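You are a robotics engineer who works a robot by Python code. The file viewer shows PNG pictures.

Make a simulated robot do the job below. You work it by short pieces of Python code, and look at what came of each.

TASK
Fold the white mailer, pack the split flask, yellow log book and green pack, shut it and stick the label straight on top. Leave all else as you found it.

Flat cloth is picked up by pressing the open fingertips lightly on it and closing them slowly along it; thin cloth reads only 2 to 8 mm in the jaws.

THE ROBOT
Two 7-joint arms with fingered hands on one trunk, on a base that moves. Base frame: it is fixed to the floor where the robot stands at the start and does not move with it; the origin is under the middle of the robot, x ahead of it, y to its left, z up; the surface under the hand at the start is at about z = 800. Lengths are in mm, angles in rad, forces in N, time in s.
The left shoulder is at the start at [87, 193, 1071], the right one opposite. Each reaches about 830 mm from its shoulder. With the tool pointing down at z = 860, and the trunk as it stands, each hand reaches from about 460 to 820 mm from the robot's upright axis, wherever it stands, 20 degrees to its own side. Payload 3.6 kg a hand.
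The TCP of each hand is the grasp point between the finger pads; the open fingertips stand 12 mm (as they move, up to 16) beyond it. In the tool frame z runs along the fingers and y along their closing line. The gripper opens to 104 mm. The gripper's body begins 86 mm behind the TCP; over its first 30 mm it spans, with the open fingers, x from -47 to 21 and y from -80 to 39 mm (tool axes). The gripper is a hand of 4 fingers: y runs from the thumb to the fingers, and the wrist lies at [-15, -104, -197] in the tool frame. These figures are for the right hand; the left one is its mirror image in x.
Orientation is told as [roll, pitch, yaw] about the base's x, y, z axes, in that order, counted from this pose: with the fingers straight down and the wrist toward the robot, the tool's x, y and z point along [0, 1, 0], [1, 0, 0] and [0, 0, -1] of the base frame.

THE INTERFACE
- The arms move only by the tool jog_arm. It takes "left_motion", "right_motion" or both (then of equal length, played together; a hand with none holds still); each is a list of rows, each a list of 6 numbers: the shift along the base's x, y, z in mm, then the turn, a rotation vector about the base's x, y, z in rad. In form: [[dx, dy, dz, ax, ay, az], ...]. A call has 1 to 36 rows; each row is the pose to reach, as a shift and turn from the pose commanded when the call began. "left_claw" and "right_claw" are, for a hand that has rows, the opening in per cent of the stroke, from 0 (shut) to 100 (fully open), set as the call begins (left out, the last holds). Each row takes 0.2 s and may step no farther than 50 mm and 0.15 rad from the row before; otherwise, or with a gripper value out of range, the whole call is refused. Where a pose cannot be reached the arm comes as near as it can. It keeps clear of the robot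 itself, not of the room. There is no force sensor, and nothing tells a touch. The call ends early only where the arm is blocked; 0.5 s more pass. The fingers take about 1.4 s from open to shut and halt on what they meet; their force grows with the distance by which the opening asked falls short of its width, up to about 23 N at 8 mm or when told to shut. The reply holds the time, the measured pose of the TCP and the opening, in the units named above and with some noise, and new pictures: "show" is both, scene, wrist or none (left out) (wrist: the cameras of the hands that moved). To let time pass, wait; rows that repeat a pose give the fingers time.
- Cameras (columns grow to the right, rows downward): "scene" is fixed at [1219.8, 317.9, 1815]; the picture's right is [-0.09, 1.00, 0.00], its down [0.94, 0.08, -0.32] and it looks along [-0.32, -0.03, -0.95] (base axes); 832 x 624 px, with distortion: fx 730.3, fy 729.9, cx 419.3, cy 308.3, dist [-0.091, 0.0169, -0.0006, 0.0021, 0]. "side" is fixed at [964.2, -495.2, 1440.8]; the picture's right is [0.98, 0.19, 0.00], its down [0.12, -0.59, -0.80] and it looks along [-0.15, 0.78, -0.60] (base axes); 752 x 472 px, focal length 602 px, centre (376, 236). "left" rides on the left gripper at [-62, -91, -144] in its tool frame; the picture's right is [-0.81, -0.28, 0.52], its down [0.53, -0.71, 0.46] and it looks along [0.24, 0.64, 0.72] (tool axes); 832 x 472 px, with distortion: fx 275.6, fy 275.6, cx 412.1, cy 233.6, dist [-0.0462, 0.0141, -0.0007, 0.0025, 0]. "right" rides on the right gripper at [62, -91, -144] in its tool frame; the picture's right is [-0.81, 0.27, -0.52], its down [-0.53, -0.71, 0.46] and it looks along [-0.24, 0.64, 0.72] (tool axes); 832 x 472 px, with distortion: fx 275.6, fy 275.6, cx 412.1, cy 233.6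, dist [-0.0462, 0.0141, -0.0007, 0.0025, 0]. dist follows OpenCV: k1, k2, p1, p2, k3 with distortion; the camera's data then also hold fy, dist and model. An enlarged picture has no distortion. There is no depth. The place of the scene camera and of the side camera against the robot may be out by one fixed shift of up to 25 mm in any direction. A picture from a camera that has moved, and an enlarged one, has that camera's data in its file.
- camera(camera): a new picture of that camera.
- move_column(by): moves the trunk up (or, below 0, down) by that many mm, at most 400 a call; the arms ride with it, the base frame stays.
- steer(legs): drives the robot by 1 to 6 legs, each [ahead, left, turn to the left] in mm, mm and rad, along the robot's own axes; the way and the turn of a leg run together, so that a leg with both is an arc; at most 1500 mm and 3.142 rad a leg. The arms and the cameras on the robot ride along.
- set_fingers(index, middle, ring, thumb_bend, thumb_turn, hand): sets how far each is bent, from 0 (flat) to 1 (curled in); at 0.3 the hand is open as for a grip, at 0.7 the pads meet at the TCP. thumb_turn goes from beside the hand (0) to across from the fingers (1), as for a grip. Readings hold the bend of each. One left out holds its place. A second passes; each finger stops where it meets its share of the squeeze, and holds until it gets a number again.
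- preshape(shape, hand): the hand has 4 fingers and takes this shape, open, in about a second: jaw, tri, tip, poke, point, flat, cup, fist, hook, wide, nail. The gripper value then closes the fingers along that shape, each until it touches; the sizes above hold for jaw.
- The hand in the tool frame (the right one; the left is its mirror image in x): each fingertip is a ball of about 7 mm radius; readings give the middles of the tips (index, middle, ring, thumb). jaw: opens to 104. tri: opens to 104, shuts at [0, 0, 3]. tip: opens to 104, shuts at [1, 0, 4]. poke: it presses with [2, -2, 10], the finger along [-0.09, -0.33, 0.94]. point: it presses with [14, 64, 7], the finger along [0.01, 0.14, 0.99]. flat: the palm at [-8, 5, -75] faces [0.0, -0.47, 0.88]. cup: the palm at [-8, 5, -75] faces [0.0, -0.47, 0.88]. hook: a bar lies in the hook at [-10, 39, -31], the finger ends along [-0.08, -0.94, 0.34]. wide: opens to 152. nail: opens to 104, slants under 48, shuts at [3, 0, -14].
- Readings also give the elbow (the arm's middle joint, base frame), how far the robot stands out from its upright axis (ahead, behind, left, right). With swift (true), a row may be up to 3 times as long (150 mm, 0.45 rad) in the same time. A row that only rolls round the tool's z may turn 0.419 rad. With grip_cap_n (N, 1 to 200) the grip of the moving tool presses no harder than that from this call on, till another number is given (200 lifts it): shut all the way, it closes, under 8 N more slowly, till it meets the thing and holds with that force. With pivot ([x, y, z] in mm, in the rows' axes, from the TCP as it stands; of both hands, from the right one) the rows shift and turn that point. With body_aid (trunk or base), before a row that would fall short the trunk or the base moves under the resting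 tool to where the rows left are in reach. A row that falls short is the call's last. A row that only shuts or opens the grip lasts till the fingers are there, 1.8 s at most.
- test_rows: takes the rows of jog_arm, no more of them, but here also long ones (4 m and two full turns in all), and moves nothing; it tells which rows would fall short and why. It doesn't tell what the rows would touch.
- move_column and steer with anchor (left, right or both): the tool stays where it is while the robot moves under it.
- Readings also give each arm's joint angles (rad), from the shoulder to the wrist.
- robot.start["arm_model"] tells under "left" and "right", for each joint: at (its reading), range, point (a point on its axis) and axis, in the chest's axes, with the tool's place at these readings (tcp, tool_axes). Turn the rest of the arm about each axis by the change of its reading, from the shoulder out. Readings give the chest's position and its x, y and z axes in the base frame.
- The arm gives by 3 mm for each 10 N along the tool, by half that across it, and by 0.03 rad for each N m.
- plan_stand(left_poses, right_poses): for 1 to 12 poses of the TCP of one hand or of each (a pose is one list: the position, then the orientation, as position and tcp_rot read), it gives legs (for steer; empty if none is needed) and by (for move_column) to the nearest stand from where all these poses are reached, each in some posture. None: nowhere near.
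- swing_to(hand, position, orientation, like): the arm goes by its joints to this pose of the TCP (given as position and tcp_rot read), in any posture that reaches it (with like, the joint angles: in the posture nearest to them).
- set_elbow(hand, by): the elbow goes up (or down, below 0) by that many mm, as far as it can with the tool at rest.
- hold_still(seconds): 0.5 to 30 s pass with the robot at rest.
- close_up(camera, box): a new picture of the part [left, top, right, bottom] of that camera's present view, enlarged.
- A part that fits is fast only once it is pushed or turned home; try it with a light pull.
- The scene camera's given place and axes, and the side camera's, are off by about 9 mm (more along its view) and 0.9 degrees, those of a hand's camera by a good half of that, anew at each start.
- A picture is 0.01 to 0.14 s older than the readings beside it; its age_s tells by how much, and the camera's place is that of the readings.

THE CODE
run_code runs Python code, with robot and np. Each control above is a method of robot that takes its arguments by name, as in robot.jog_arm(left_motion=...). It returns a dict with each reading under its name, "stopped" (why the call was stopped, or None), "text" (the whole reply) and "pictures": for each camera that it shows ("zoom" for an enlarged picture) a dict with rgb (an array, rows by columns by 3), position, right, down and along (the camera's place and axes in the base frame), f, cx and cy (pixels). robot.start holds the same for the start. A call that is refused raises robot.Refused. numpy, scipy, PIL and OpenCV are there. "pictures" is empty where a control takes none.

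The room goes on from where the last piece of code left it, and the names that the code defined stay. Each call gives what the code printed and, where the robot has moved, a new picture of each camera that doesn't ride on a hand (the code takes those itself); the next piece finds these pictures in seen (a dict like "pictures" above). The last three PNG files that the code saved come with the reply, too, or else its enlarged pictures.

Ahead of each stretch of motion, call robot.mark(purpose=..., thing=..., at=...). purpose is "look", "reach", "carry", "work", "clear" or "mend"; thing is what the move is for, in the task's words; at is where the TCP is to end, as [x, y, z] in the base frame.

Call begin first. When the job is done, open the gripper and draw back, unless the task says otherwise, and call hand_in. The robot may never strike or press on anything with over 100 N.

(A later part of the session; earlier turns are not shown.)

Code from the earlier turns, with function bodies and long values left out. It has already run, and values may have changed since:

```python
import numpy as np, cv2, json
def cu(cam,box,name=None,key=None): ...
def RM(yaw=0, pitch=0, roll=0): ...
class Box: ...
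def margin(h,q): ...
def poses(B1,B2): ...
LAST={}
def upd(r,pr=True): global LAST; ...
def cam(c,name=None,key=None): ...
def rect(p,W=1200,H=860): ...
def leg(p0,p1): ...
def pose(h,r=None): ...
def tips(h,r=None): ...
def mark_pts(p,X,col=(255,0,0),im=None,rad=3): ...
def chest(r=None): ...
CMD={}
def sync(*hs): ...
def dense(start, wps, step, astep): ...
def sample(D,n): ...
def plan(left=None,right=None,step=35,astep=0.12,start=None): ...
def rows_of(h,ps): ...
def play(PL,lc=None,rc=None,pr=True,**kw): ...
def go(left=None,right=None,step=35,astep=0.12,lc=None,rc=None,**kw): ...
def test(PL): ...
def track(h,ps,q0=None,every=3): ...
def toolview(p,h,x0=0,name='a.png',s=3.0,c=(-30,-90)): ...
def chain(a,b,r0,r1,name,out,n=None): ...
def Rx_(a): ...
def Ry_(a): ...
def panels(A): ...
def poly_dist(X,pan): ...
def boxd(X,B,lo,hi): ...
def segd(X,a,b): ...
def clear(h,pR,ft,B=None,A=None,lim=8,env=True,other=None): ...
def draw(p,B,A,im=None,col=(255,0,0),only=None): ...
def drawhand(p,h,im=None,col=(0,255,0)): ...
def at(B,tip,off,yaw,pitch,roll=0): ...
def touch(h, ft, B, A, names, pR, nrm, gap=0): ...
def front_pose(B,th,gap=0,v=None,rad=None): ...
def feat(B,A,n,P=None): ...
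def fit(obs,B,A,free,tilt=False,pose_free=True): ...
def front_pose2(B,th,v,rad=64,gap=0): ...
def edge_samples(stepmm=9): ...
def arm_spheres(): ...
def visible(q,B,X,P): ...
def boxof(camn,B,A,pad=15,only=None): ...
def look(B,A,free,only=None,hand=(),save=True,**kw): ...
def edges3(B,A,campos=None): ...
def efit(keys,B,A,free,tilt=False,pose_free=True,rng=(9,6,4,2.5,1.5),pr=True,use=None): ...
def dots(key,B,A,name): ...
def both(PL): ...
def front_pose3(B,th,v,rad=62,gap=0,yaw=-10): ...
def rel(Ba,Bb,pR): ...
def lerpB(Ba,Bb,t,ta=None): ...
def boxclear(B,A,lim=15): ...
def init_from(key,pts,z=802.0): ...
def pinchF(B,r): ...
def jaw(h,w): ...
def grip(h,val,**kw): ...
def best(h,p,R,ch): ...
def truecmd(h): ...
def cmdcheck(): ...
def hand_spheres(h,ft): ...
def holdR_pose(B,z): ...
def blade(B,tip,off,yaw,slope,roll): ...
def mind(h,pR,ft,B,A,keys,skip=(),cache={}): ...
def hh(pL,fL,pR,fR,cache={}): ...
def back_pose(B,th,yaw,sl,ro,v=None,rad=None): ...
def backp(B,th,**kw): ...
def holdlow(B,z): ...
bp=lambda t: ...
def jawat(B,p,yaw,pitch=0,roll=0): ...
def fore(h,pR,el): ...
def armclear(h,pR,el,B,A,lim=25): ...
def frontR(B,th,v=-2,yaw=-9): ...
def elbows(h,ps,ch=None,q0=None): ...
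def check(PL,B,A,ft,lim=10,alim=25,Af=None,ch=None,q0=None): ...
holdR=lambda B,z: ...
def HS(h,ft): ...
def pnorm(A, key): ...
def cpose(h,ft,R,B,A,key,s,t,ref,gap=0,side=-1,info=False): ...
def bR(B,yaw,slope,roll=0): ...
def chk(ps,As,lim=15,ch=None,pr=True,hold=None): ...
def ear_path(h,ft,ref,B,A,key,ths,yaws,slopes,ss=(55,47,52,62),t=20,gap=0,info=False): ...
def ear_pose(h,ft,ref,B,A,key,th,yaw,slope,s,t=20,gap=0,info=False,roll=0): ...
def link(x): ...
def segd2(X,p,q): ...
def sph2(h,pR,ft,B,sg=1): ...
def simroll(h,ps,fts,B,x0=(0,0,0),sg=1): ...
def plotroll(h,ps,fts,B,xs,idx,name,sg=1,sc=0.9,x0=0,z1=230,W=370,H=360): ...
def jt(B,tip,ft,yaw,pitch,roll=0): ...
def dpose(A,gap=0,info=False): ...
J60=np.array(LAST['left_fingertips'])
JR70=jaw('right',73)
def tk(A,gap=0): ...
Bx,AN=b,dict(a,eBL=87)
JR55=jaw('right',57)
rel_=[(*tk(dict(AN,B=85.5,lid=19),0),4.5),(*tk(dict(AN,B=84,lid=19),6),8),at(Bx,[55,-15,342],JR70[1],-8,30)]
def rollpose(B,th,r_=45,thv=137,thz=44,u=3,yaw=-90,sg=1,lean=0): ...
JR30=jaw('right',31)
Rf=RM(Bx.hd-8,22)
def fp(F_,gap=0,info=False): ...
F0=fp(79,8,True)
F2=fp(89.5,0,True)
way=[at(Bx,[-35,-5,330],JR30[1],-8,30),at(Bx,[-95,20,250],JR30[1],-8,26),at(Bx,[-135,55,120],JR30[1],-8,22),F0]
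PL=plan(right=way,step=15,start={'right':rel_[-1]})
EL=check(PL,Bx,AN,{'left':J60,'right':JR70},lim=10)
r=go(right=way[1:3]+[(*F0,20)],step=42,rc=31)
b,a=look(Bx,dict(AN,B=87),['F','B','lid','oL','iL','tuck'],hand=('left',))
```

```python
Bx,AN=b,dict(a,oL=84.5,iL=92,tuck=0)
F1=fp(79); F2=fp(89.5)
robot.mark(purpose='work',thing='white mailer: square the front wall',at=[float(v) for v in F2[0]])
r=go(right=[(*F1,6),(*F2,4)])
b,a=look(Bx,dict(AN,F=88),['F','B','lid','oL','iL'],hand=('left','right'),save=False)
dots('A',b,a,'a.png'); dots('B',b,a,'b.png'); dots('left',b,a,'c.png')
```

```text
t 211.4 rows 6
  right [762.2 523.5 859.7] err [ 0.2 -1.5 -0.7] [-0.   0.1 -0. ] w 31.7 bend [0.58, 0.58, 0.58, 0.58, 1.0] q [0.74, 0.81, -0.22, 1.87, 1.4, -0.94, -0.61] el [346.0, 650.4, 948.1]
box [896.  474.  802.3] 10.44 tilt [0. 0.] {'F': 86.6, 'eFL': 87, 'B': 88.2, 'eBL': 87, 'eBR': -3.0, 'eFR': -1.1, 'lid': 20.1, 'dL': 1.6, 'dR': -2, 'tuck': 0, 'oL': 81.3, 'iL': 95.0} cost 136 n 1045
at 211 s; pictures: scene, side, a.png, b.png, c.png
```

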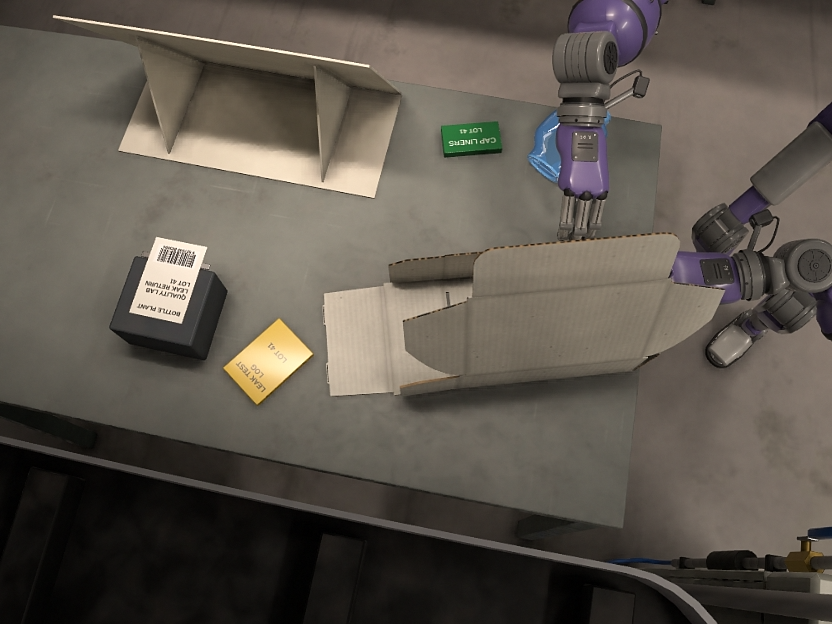

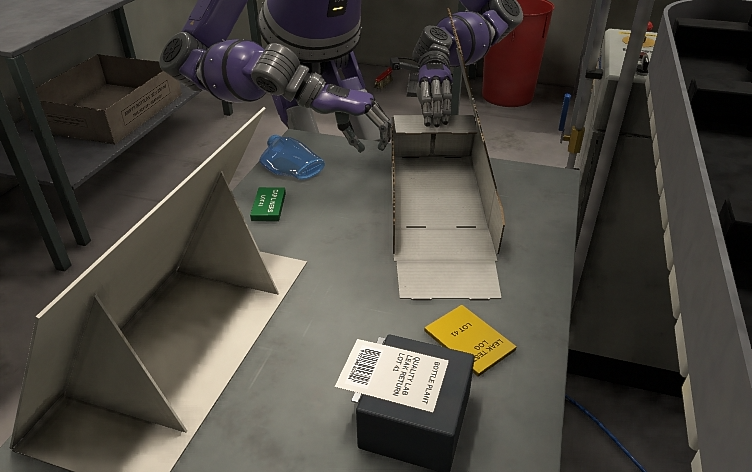

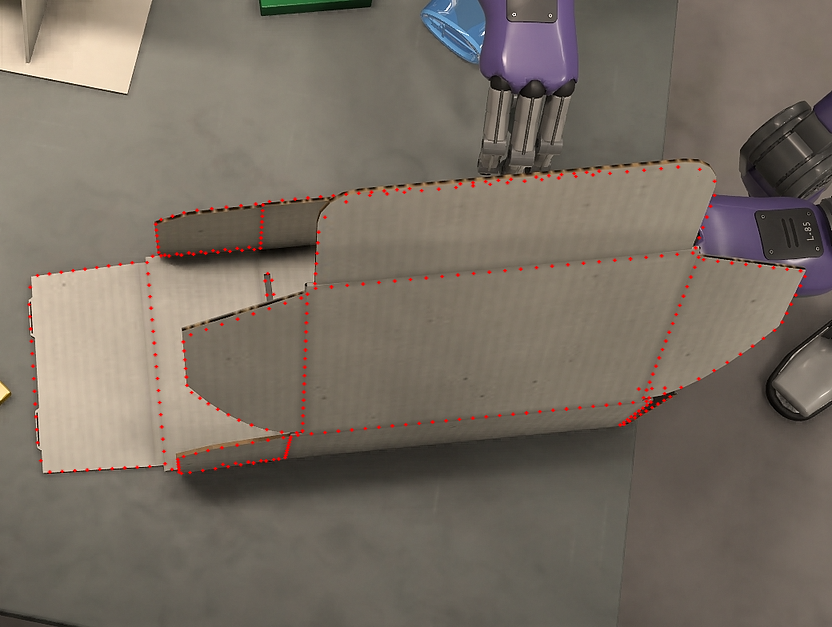

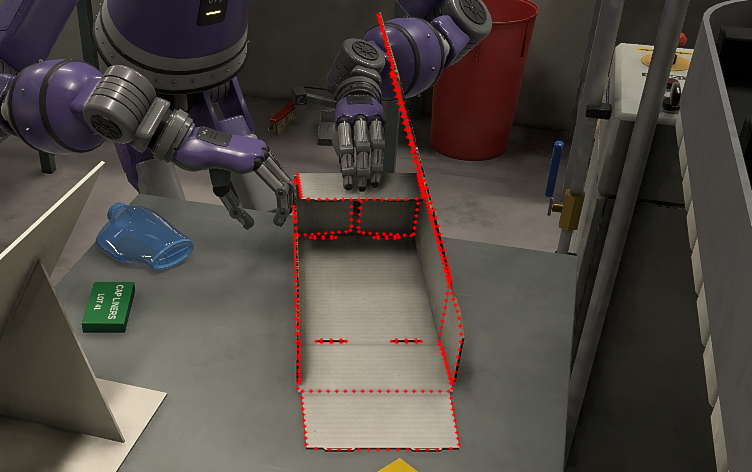

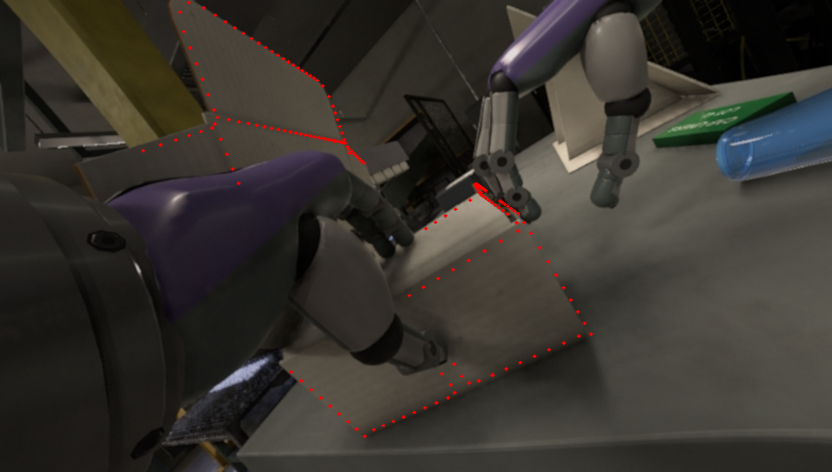

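```python
Bx,AN=b,dict(a)
pa=rollpose(Bx,108,thv=138,thz=43,u=2,lean=4); pb_=rollpose(Bx,130,thv=136,thz=41,u=1,lean=9)
PL=plan(left=[pa[0],pb_[0]],step=8,astep=0.08); n=len(PL['left']); R2=(CMD['right'][0]+Bx.R@[3.5,0,0],CMD['right'][1]); PL['right']=[R2]*n
robot.mark(purpose='work',thing='white mailer: roll the left side wall',at=[float(v) for v in pb_[0][0]])
r=play(PL,lc=pb_[1]); print(pb_[1],r['left_fingertips'])
b,a=look(Bx,dict(AN,oL=88,iL=130,F=89),['F','B','lid','oL','iL'],hand=('left','right'),save=False)
print(Bx.b(tips('left')))
dots('right',b,a,'a.png'); dots('B',b,a,'b.png'); dots('left',b,a,'c.png')
```

```text
t 212.8 rows 5
  left [867.8 578.6 856.6] err [ 0.1 -0.7  0.6] [-0.1 -0.2 -0. ] w 45.8 bend [0.52, 0.52, 0.55, 0.53, 1.0] q [1.47, 0.4, -1.37, 1.87, 0.12, -1.09, 0.93] el [986.1, 991.2, 988.2]
  right [765.3 524.8 861.6] err [-0.1 -0.9  1.2] [ 0.1 -0.1  0. ] w 31.7 bend [0.58, 0.57, 0.58, 0.58, 1.0] q [0.75, 0.8, -0.23, 1.87, 1.4, -0.94, -0.6] el [352.6, 645.2, 946.8]
42.750645237471666 [[-4.7, 31.4, 4.1], [11.2, 29.2, 3.3], [27.3, 28.0, 0.2], [-0.5, -30.5, 2.9]]
box [897.6 472.6 802.3] 10.35 tilt [0. 0.] {'F': 88.6, 'eFL': 87, 'B': 87.0, 'eBL': 87, 'eBR': -3.0, 'eFR': -1.1, 'lid': 21.7, 'dL': 1.6, 'dR': -2, 'tuck': 0, 'oL': 86.8, 'iL': 126.3} cost 117 n 1045
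[[-14.7  77.3  61.5]
 [  1.   79.7  63.9]
 [ 16.5  81.9  68.9]
 [ -7.1 135.1  40.2]]
at 213 s; pictures: scene, side, a.png, b.png, c.png
```

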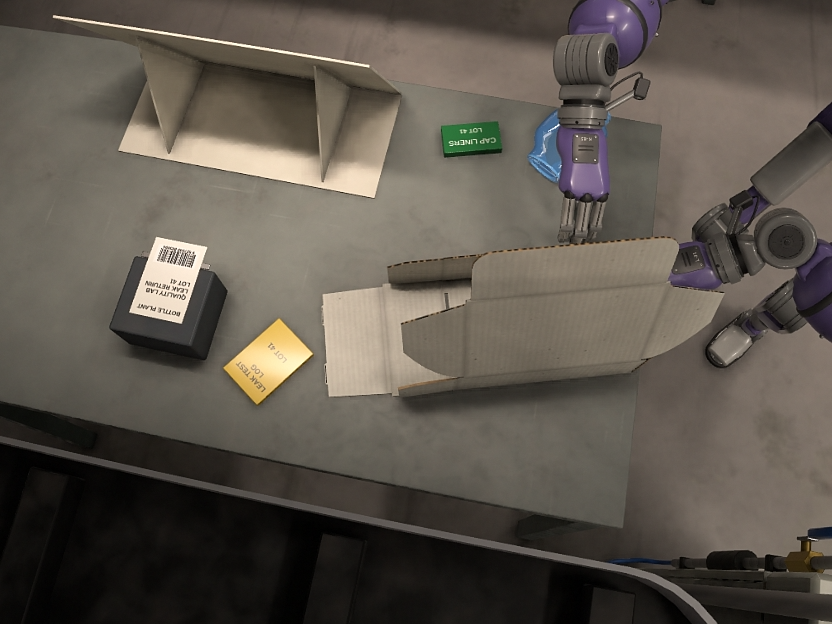

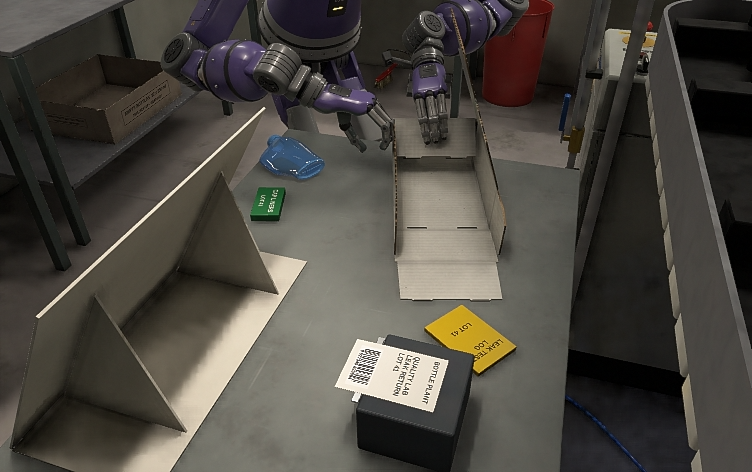

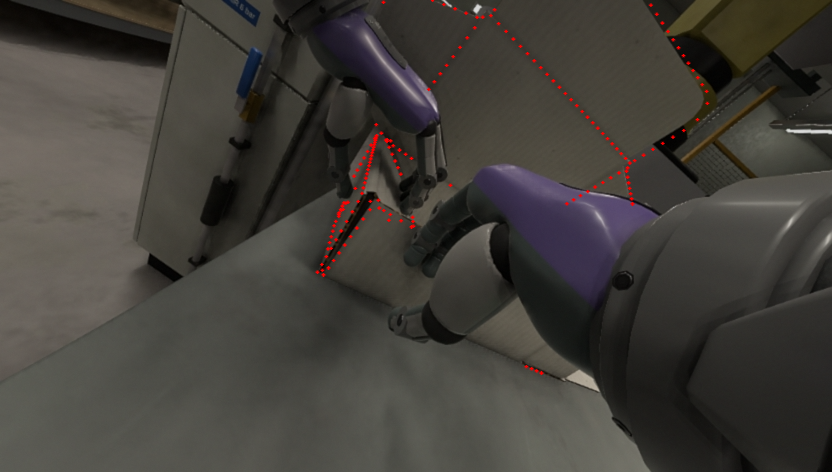

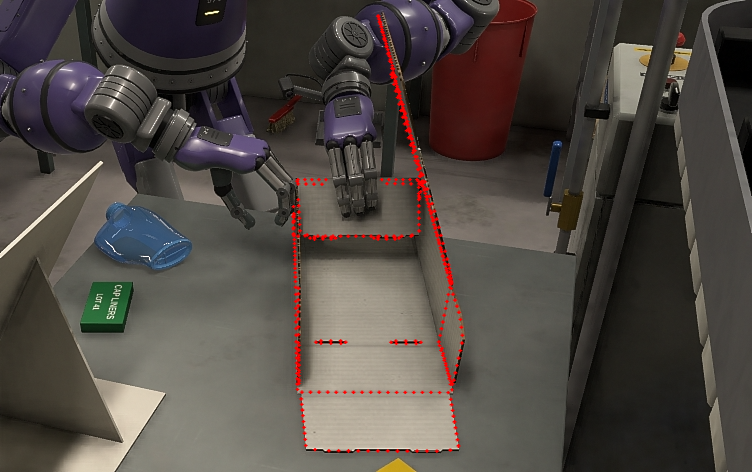

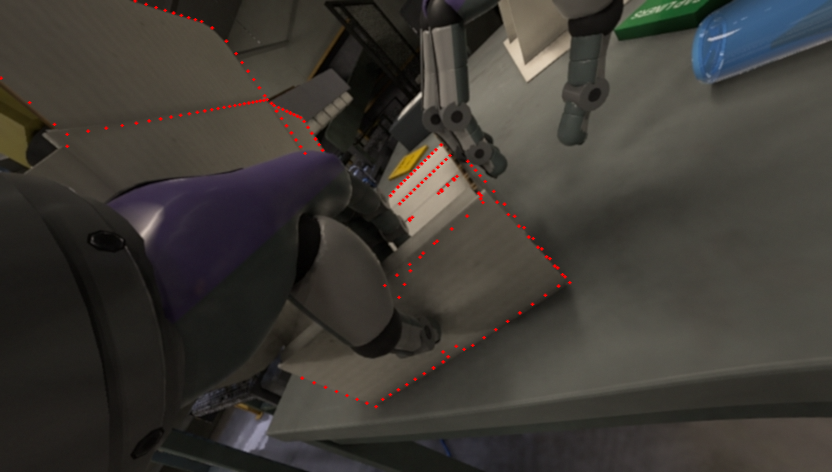

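```python
Bx,AN=b,dict(a)
pa=rollpose(Bx,145,thv=135.5,thz=39,u=0,lean=12); pb_=rollpose(Bx,160,thv=135,thz=36.5,u=0,lean=15)
r=go(left=[pa[0],pb_[0]],step=8,astep=0.08,lc=pb_[1]); print(pb_[1],r['left_fingertips'])
b,a=look(Bx,dict(AN,oL=88,iL=160,F=89),['F','B','lid','oL','iL'],hand=('left','right'),save=False)
print(Bx.b(tips('left')))
cu('right',[260,80,480,300],'a.png'); cu('side',[380,100,520,190],'b.png'); dots('left',b,a,'c.png')
```

```text
t 213.9 rows 3
  left [865.1 583.  843.5] err [-1.2 -1.2  0.3] [-0.1 -0.1  0. ] w 32.9 bend [0.59, 0.59, 0.6, 0.59, 1.0] q [1.54, 0.31, -1.42, 1.8, 0.26, -1.26, 0.85] el [976.5, 957.6, 1003.1]
23.326410910075452 [[-6.5, 21.4, 2.7], [10.5, 21.5, 2.7], [27.3, 21.5, 0.1], [-0.3, -17.7, 1.7]]
box [898.5 471.  802.3] 10.12 tilt [0. 0.] {'F': 88.3, 'eFL': 87, 'B': 87.0, 'eBL': 87, 'eBR': -3.0, 'eFR': -1.1, 'lid': 21.5, 'dL': 1.6, 'dR': -2, 'tuck': 0, 'oL': 89.3, 'iL': 170.6} cost 123 n 1016
[[-18.9  93.   41.3]
 [ -2.5  92.9  45.8]
 [ 13.1  93.5  52.6]
 [-11.  131.4  35.9]]
at 215 s; pictures: scene, side, a.png, b.png, c.png
```

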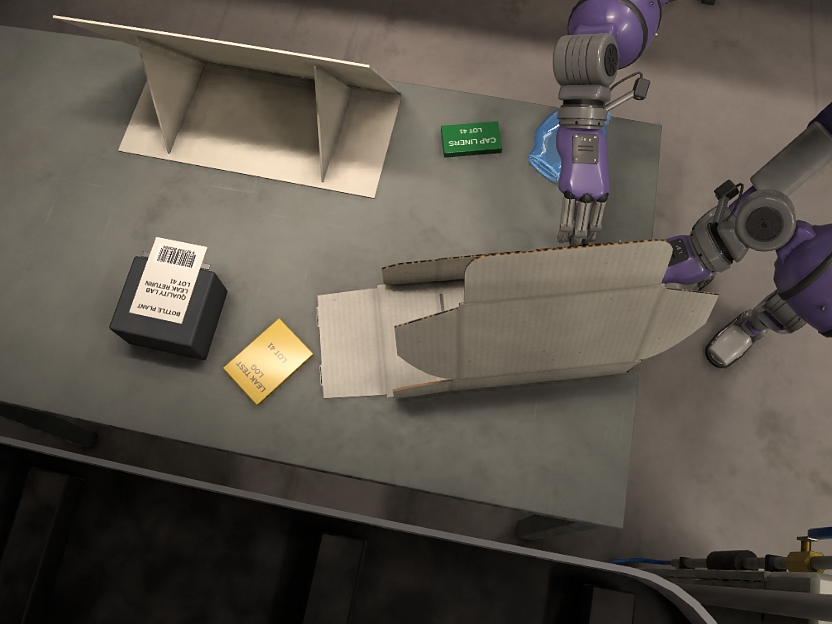

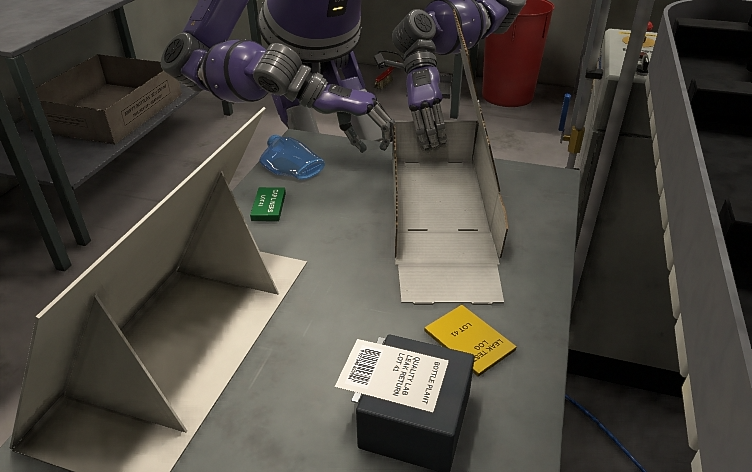

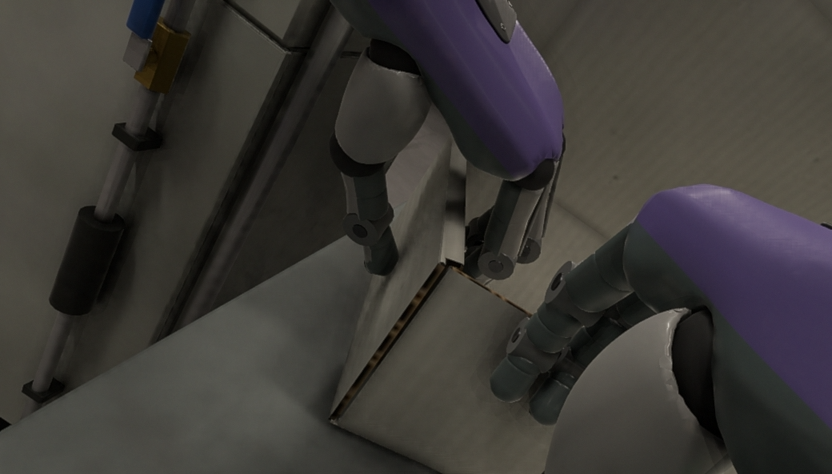

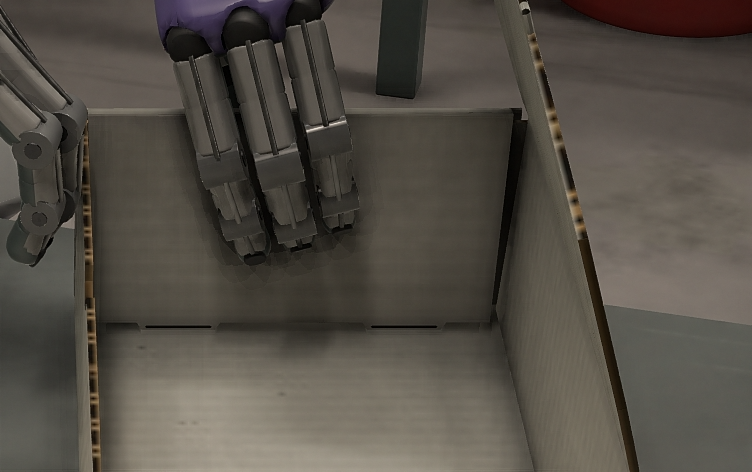

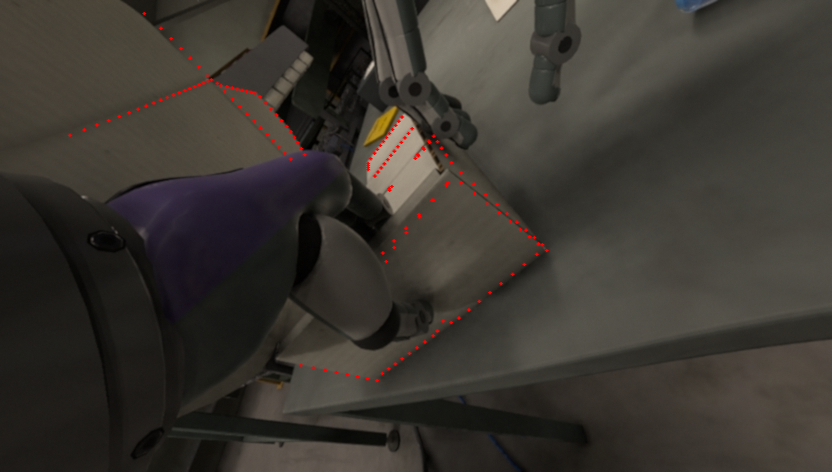

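```python
b,a=efit(['A','B','left','right'],Box(899.5,465,10,802.3),dict(a,oL=90,iL=160),['F','B','lid','oL','iL'])
print(b.b(tips('left'))); dots('A',b,a,'a.png'); dots('B',b,a,'b.png')
```

```text
box [898.6 471.1 802.3] 10.11 tilt [0. 0.] {'F': 88.1, 'eFL': 87, 'B': 87.1, 'eBL': 87, 'eBR': -3.0, 'eFR': -1.1, 'lid': 21.4, 'dL': 1.6, 'dR': -2, 'tuck': 0, 'oL': 94.7, 'iL': 152.3} cost 121 n 1009
[[-20.   94.5  41.3]
 [ -3.6  94.5  45.8]
 [ 12.   95.2  52.6]
 [-12.3 133.   35.9]]
at 215 s; pictures: a.png, b.png
```

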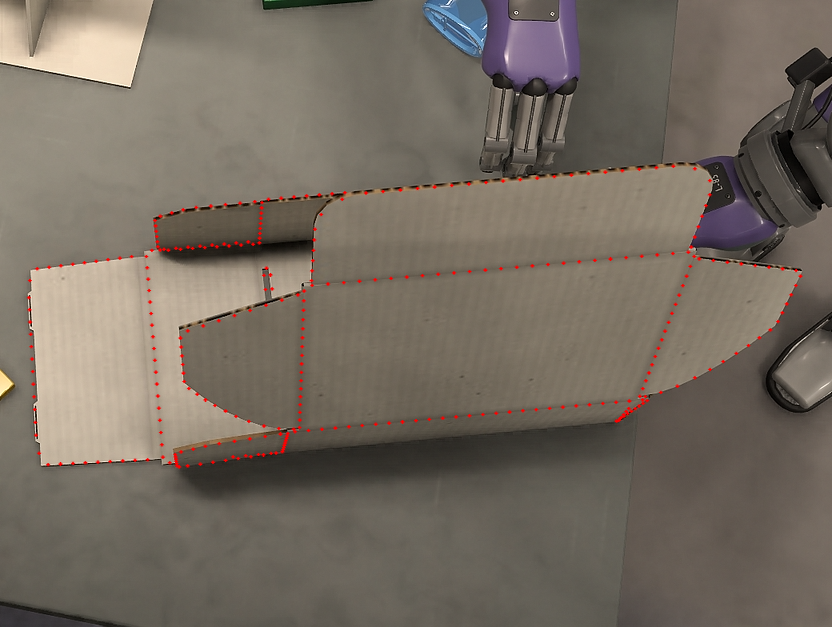

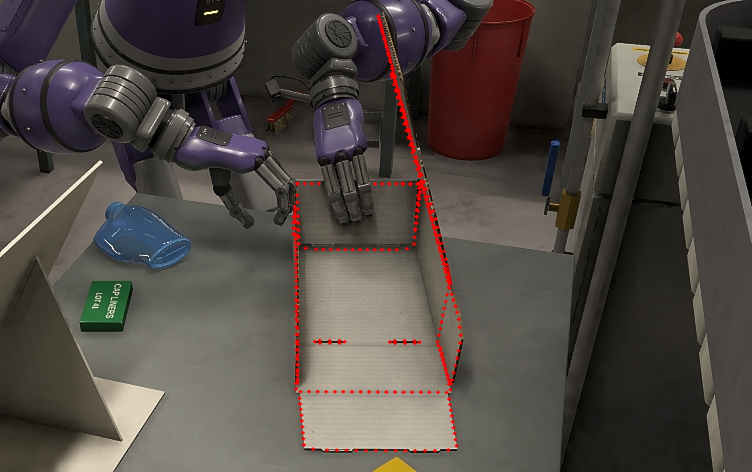

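```python
b,a=look(Box(899.5,465,10,802.3),dict(a,oL=90,iL=165),['F','B','lid','oL','iL'],hand=('left','right'),save=False)
r=robot.camera(camera='left'); print({k:v for k,v in r.items() if k not in('pictures','text')})
r=robot.test_rows(left_motion=[[0,0,0,0,0,0]]); print(r['text']); print(b.b(truecmd('left')))
dots('A',b,a,'a.png'); cu('side',[380,100,520,190],'b.png'); cu('right',[260,80,480,300],'c.png')
```

```text
box [899.9 465.1 802.3] 10.43 tilt [0. 0.] {'F': 88.3, 'eFL': 87, 'B': 86.7, 'eBL': 87, 'eBR': -3.0, 'eFR': -1.1, 'lid': 21.4, 'dL': 1.6, 'dR': -2, 'tuck': 0, 'oL': 89.2, 'iL': 174.4} cost 144 n 1042
{'stopped': None, 'taken': ''}
every row is in reach
left fingertips at the last pose, as now bent (base frame): [[863.0, 567.0, 842.0], [879.0, 569.0, 846.0], [893.0, 574.0, 853.0], [864.0, 595.0, 839.0]]
[[-17.8 106.9  39.7]
 [ -1.7 106.   43.7]
 [ 13.  108.3  50.7]
 [-11.8 134.2  36.7]]
at 215 s; pictures: scene, side, a.png, b.png, c.png
```

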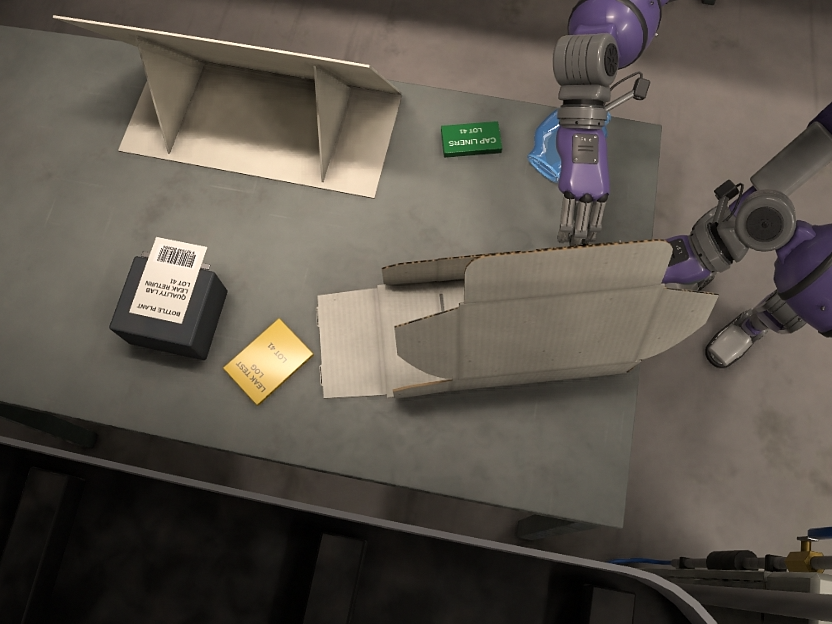

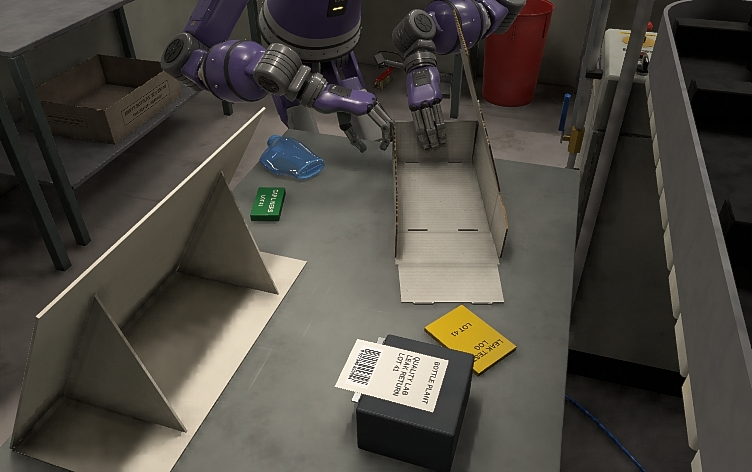

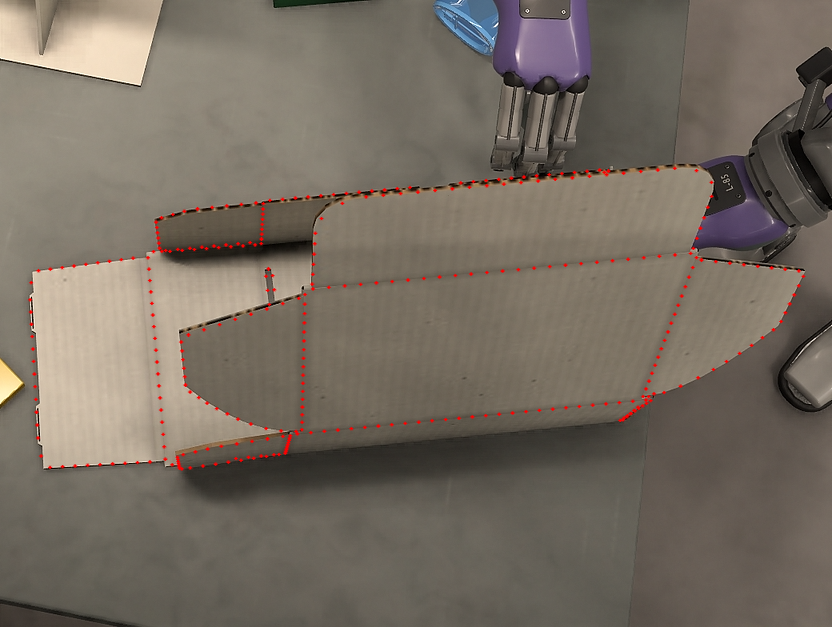

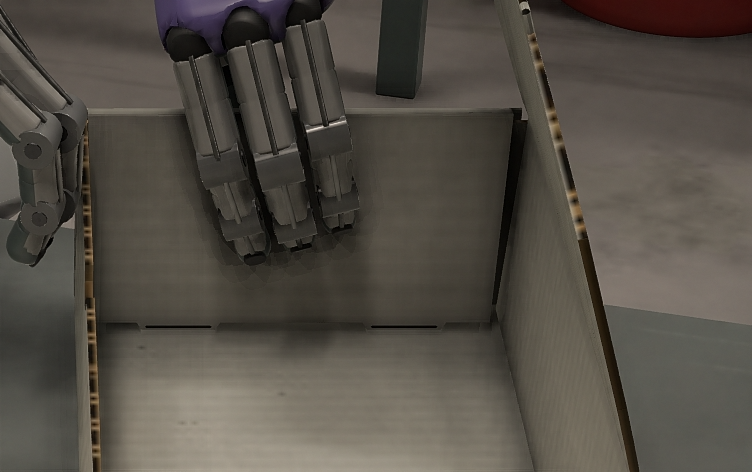

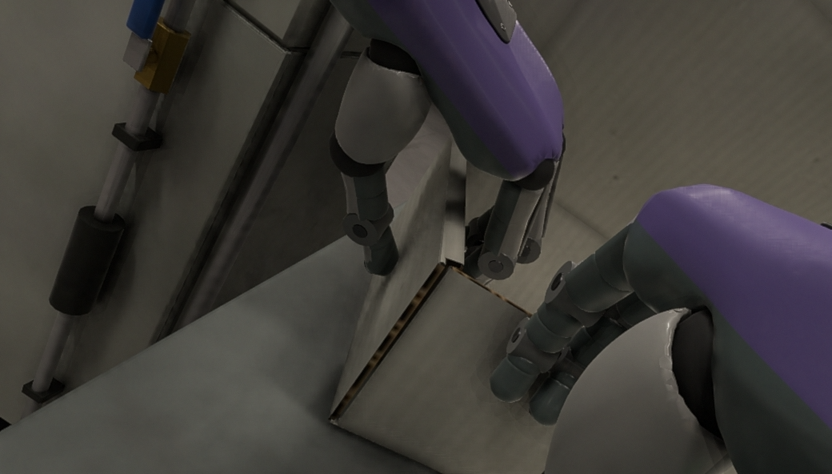

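```python
Bx,AN=b,dict(a)
print(Bx.b(CMD['left'][0]))
robot.mark(purpose='work',thing='white mailer: press the left inner wall out against the ears',at=[float(v) for v in CMD['left'][0]])
pS=(CMD['left'][0]+Bx.R@[0,2.5,-0.5],CMD['left'][1])
r=play({'left':[pS]*4},lc=0); print(r['left_fingertips']); print(r['text'][-400:])
b,a=look(Bx,dict(a,oL=90,iL=179),['F','B','lid','oL','iL'],hand=('left','right'),save=False)
print(b.b(tips('left'))); cu('side',[380,100,520,190],'b.png'); cu('right',[260,80,480,300],'c.png'); cu('side',[395,140,485,180],'a.png')
```

```text
[-11.4 123.2  40.9]
t 216.0 rows 4
  left [865.  585.4 842.1] err [-0.9 -1.3 -0.6] [-0.1  0.  -0. ] w 10.0 bend [0.69, 0.68, 0.68, 0.67, 1.0] q [1.54, 0.31, -1.42, 1.8, 0.26, -1.26, 0.86] el [976.2, 959.7, 1004.8]
[[-5.7, 9.3, 2.4], [11.4, 11.1, 3.3], [27.7, 10.9, 0.0], [0.5, -7.5, 0.2]]
99, -0.23, 1.868, 1.395, -0.942, -0.606]
right_elbow: [352.6, 645.2, 946.8]
left joints allow a turn about the tool's z of: [2.618, -1.745]
trunk travel left (down, up): [-389.0, 147.0]
robot x, y, heading: [553.5, 1036.9, -0.841]
stands out: [590.0, 261.0, 318.0, 488.0]
chest position: [593.4, 995.2, 1165.2]
chest axes: [[0.5818, -0.6514, -0.487], [0.7459, 0.6661, 0.0], [0.3244, -0.3633, 0.8734]]
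box [901.  465.7 802.3] 11.53 tilt [0. 0.] {'F': 89.9, 'eFL': 87, 'B': 86.5, 'eBL': 87, 'eBR': -3.0, 'eFR': -1.1, 'lid': 21.6, 'dL': 1.6, 'dR': -2, 'tuck': 0, 'oL': 89.9, 'iL': 182.3} cost 146 n 1114
[[-16.9 114.9  38. ]
 [ -0.3 112.7  41.9]
 [ 14.6 113.2  49.2]
 [-10.2 131.7  38.2]]
at 216 s; pictures: scene, side, b.png, c.png, a.png
```

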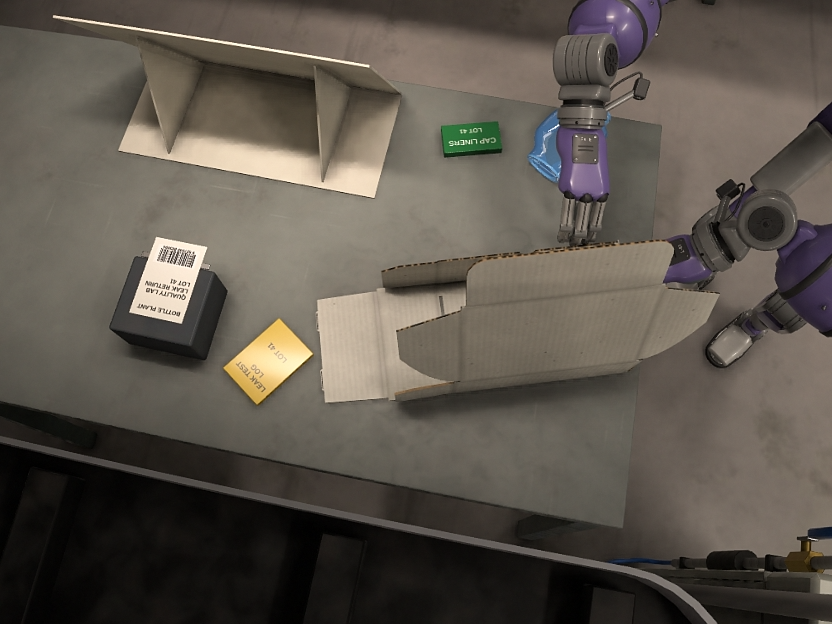

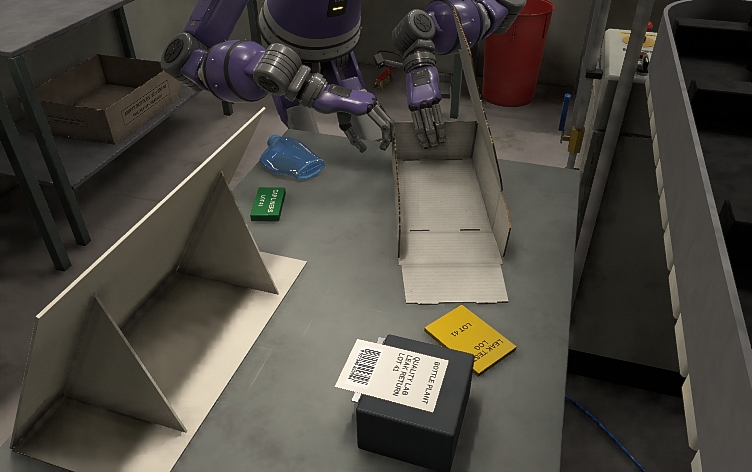

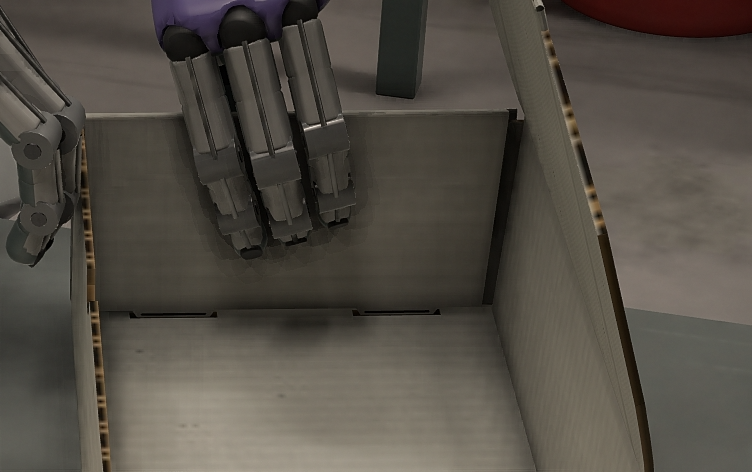

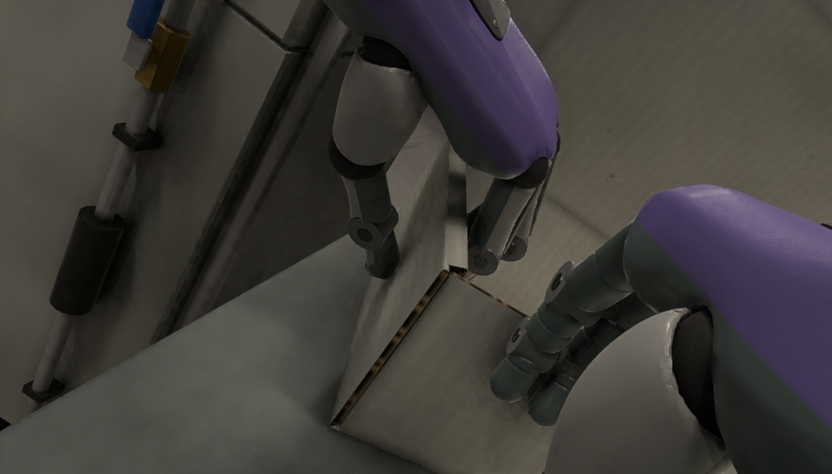

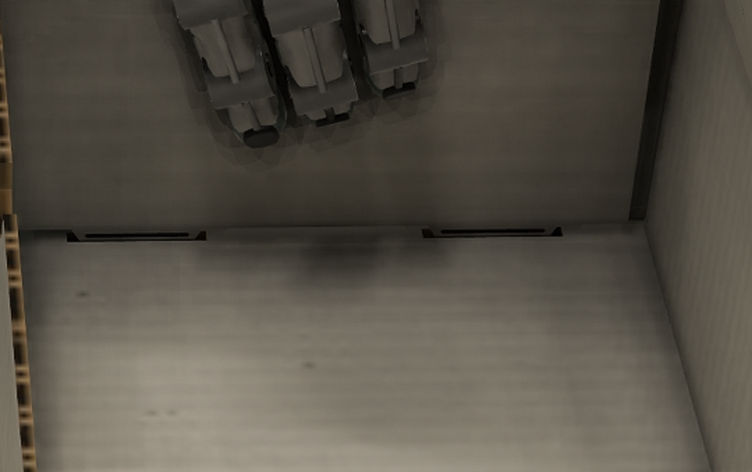

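```python
print(r['text'][:300]); print([k for k in r.keys()])
cu('right',[350,175,410,225],'a.png'); cu('left',[390,130,510,230],'b.png'); cu('side',[450,112,490,137],'c.png')
```

```text
time: 216.0
left_position: [865.0, 585.4, 842.1]
left_tcp_rot: [0.267, -0.206, -1.446]
left_gripper_width: 10.0
left_shape: jaw
left_bend: [0.69, 0.68, 0.68, 0.67, 1.0]
left_fingertips: [[-5.7, 9.3, 2.4], [11.4, 11.1, 3.3], [27.7, 10.9, 0.0], [0.5, -7.5, 0.2]]
left_joint angles: [1.539, 0.314, -1.42
['stopped', 'text', 'time', 'left_position', 'left_tcp_rot', 'left_gripper_width', 'left_shape', 'left_bend', 'left_fingertips', 'left_joint angles', 'left_elbow', 'right_position', 'right_tcp_rot', 'right_gripper_width', 'right_shape', 'right_bend', 'right_fingertips', 'right_joint angles', 'right_elbow', "left joints allow a turn about the tool's z of", 'trunk travel left (down, up)', 'robot x, y, heading', 'stands out', 'chest position', 'chest axes', 'pictures']
at 216 s; pictures: a.png, b.png, c.png
```

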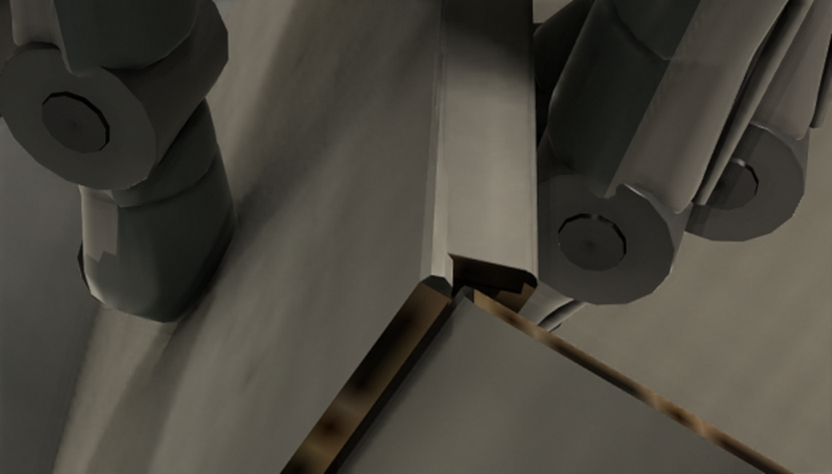

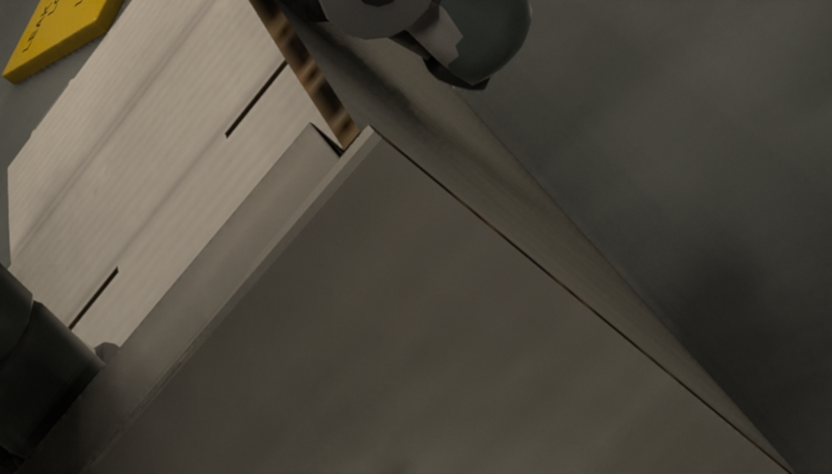

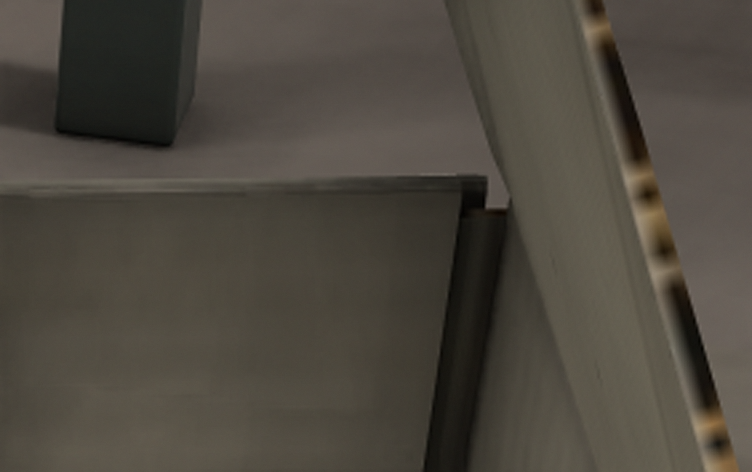

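```python
Bx,AN=b,dict(a,iL=180)
robot.mark(purpose='work',thing='white mailer: press the left wall down into its slots',at=[float(v) for v in CMD['left'][0]+[0,0,-7]])
r=go(left=[(CMD['left'][0]+[0,0,-7],CMD['left'][1])],step=2.5); print(r['left_fingertips'])
print([l for l in r['text'].split('\n') if not l.startswith(('left_','right_'))])
cu('right',[350,175,410,225],'a.png'); cu('side',[395,140,485,180],'b.png'); cu('side',[450,112,490,137],'c.png')
```

```text
t 216.8 rows 3
  left [864.9 586.3 842. ] err [-1.  -0.4  6.3] [-0.4 -0.  -0.4] w 9.7 bend [0.68, 0.68, 0.68, 0.67, 1.0] q [1.53, 0.32, -1.42, 1.8, 0.25, -1.26, 0.86] el [975.1, 960.9, 998.6]
[[-6.2, 11.3, 3.0], [11.4, 11.1, 3.3], [27.7, 10.9, 0.0], [0.5, -7.5, 0.2]]
['time: 216.8', "left joints allow a turn about the tool's z of: [2.618, -1.745]", 'trunk travel left (down, up): [-389.0, 147.0]', 'robot x, y, heading: [553.5, 1037.0, -0.841]', 'stands out: [589.0, 262.0, 319.0, 488.0]', 'chest position: [593.5, 993.9, 1164.3]', 'chest axes: [[0.5821, -0.6518, -0.4862], [0.7458, 0.6661, -0.0001], [0.3239, -0.3625, 0.8739]]']
at 217 s; pictures: scene, side, a.png, b.png, c.png
```

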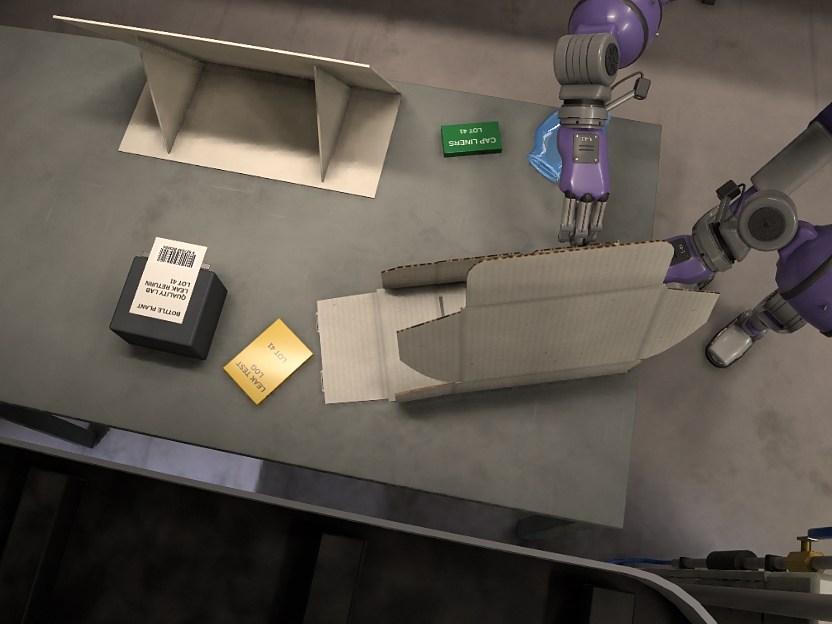

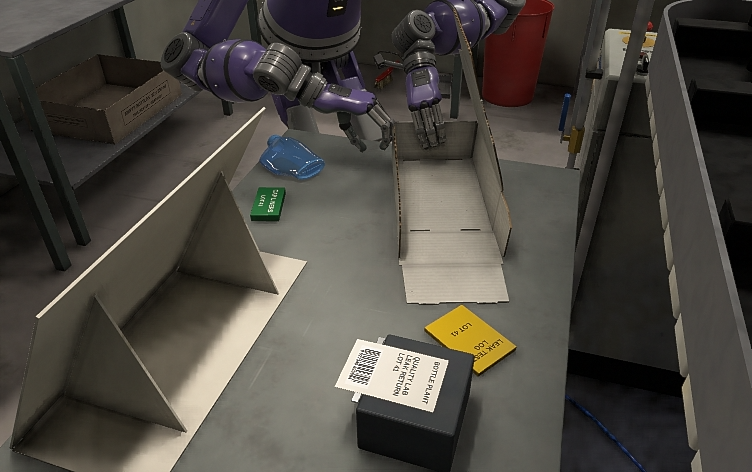

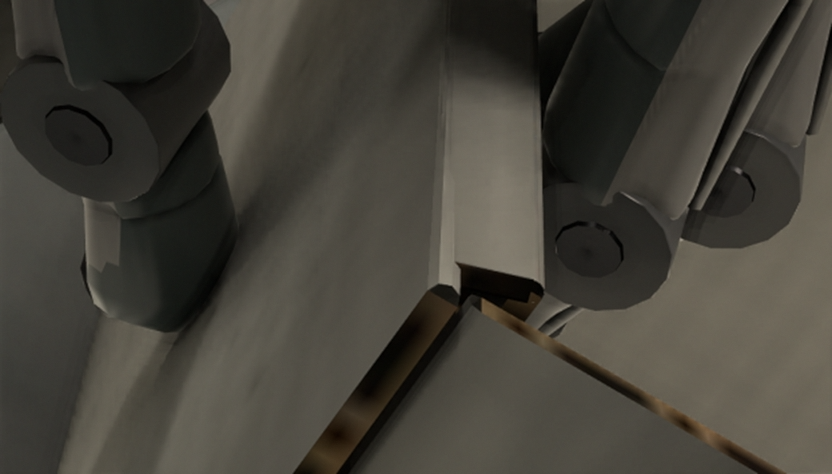

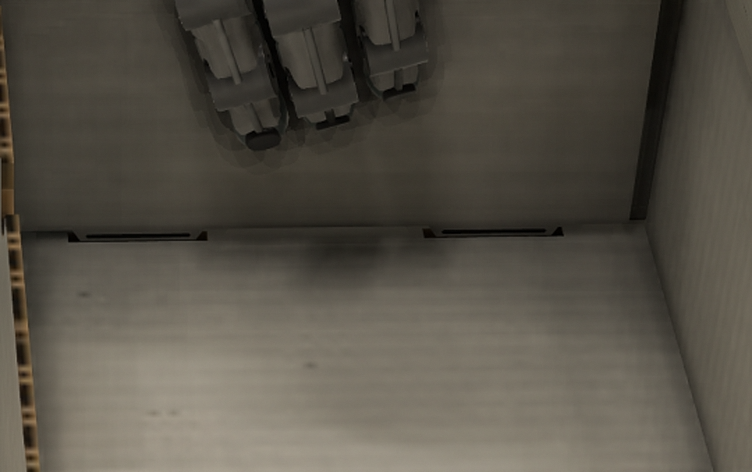

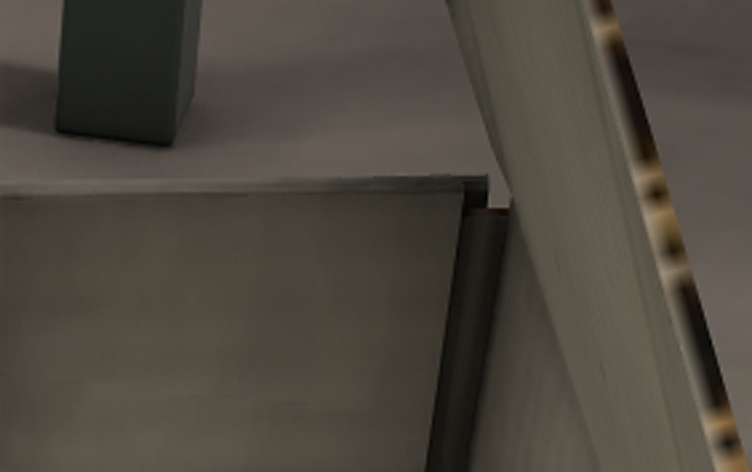

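```python
b,a=look(Bx,AN,['F','B','lid'],save=False); Bx,AN=b,dict(a,oL=90,iL=180,bL=68,eFL=90,eBL=90)
JLc=np.array(LAST['left_fingertips']); pL=pose('left'); res=[]
for w in (31,45):
  J=jaw('right',w)
  for fi in (0,1,2):
    for yaw in (-20,-5,10,25):
      for pitch in (30,40,50):
        for roll in (-15,0,15):
          p=at(Bx,[-66,121.5,93.5],J[fi],yaw,pitch,roll)
          others=[n for k,n in enumerate(('index','middle','ring')) if k==fi]
          d1=hh(pL,JLc,p,J); d2=mind('right',p,J,Bx,AN,['F','oL','iL','bL','lid','dL'],skip=others)
          res.append((round(min(d1,d2*2),1),round(d1),round(d2),w,fi,yaw,pitch,roll))
res.sort(reverse=True)
for t in res[:14]: print(t)
```

```text
box [901.3 465.9 802.3] 11.7 tilt [0. 0.] {'F': 89.9, 'eFL': 87, 'B': 86.3, 'eBL': 87, 'eBR': -3.0, 'eFR': -1.1, 'lid': 21.7, 'dL': 1.6, 'dR': -2, 'tuck': 0, 'oL': 89.9, 'iL': 180} cost 120 n 757
(np.float64(8.7), 9, 7, 45, 0, -20, 50, 0)
(np.float64(8.3), 8, 9, 45, 0, -5, 50, 0)
(np.float64(8.0), 8, 10, 45, 0, -20, 50, -15)
(np.float64(7.4), 7, 5, 31, 0, -20, 50, 0)
(np.float64(7.2), 7, 7, 31, 0, -5, 50, 0)
(np.float64(6.9), 7, 12, 45, 0, -5, 50, -15)
(np.float64(6.7), 7, 10, 31, 0, -20, 50, -15)
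(np.float64(6.7), 7, 4, 45, 0, -5, 40, 15)
(np.float64(6.5), 10, 3, 45, 0, -5, 50, 15)
(np.float64(6.5), 8, 3, 31, 0, -5, 50, 15)
(np.float64(6.2), 6, 6, 45, 2, 25, 50, 0)
(np.float64(6.1), 8, 3, 45, 2, 10, 50, -15)
(np.float64(6.0), 6, 3, 31, 2, 10, 50, -15)
(np.float64(5.8), 6, 7, 45, 0, -20, 40, 0)
at 217 s; pictures: 425_zoom.png, 426_zoom.png
```

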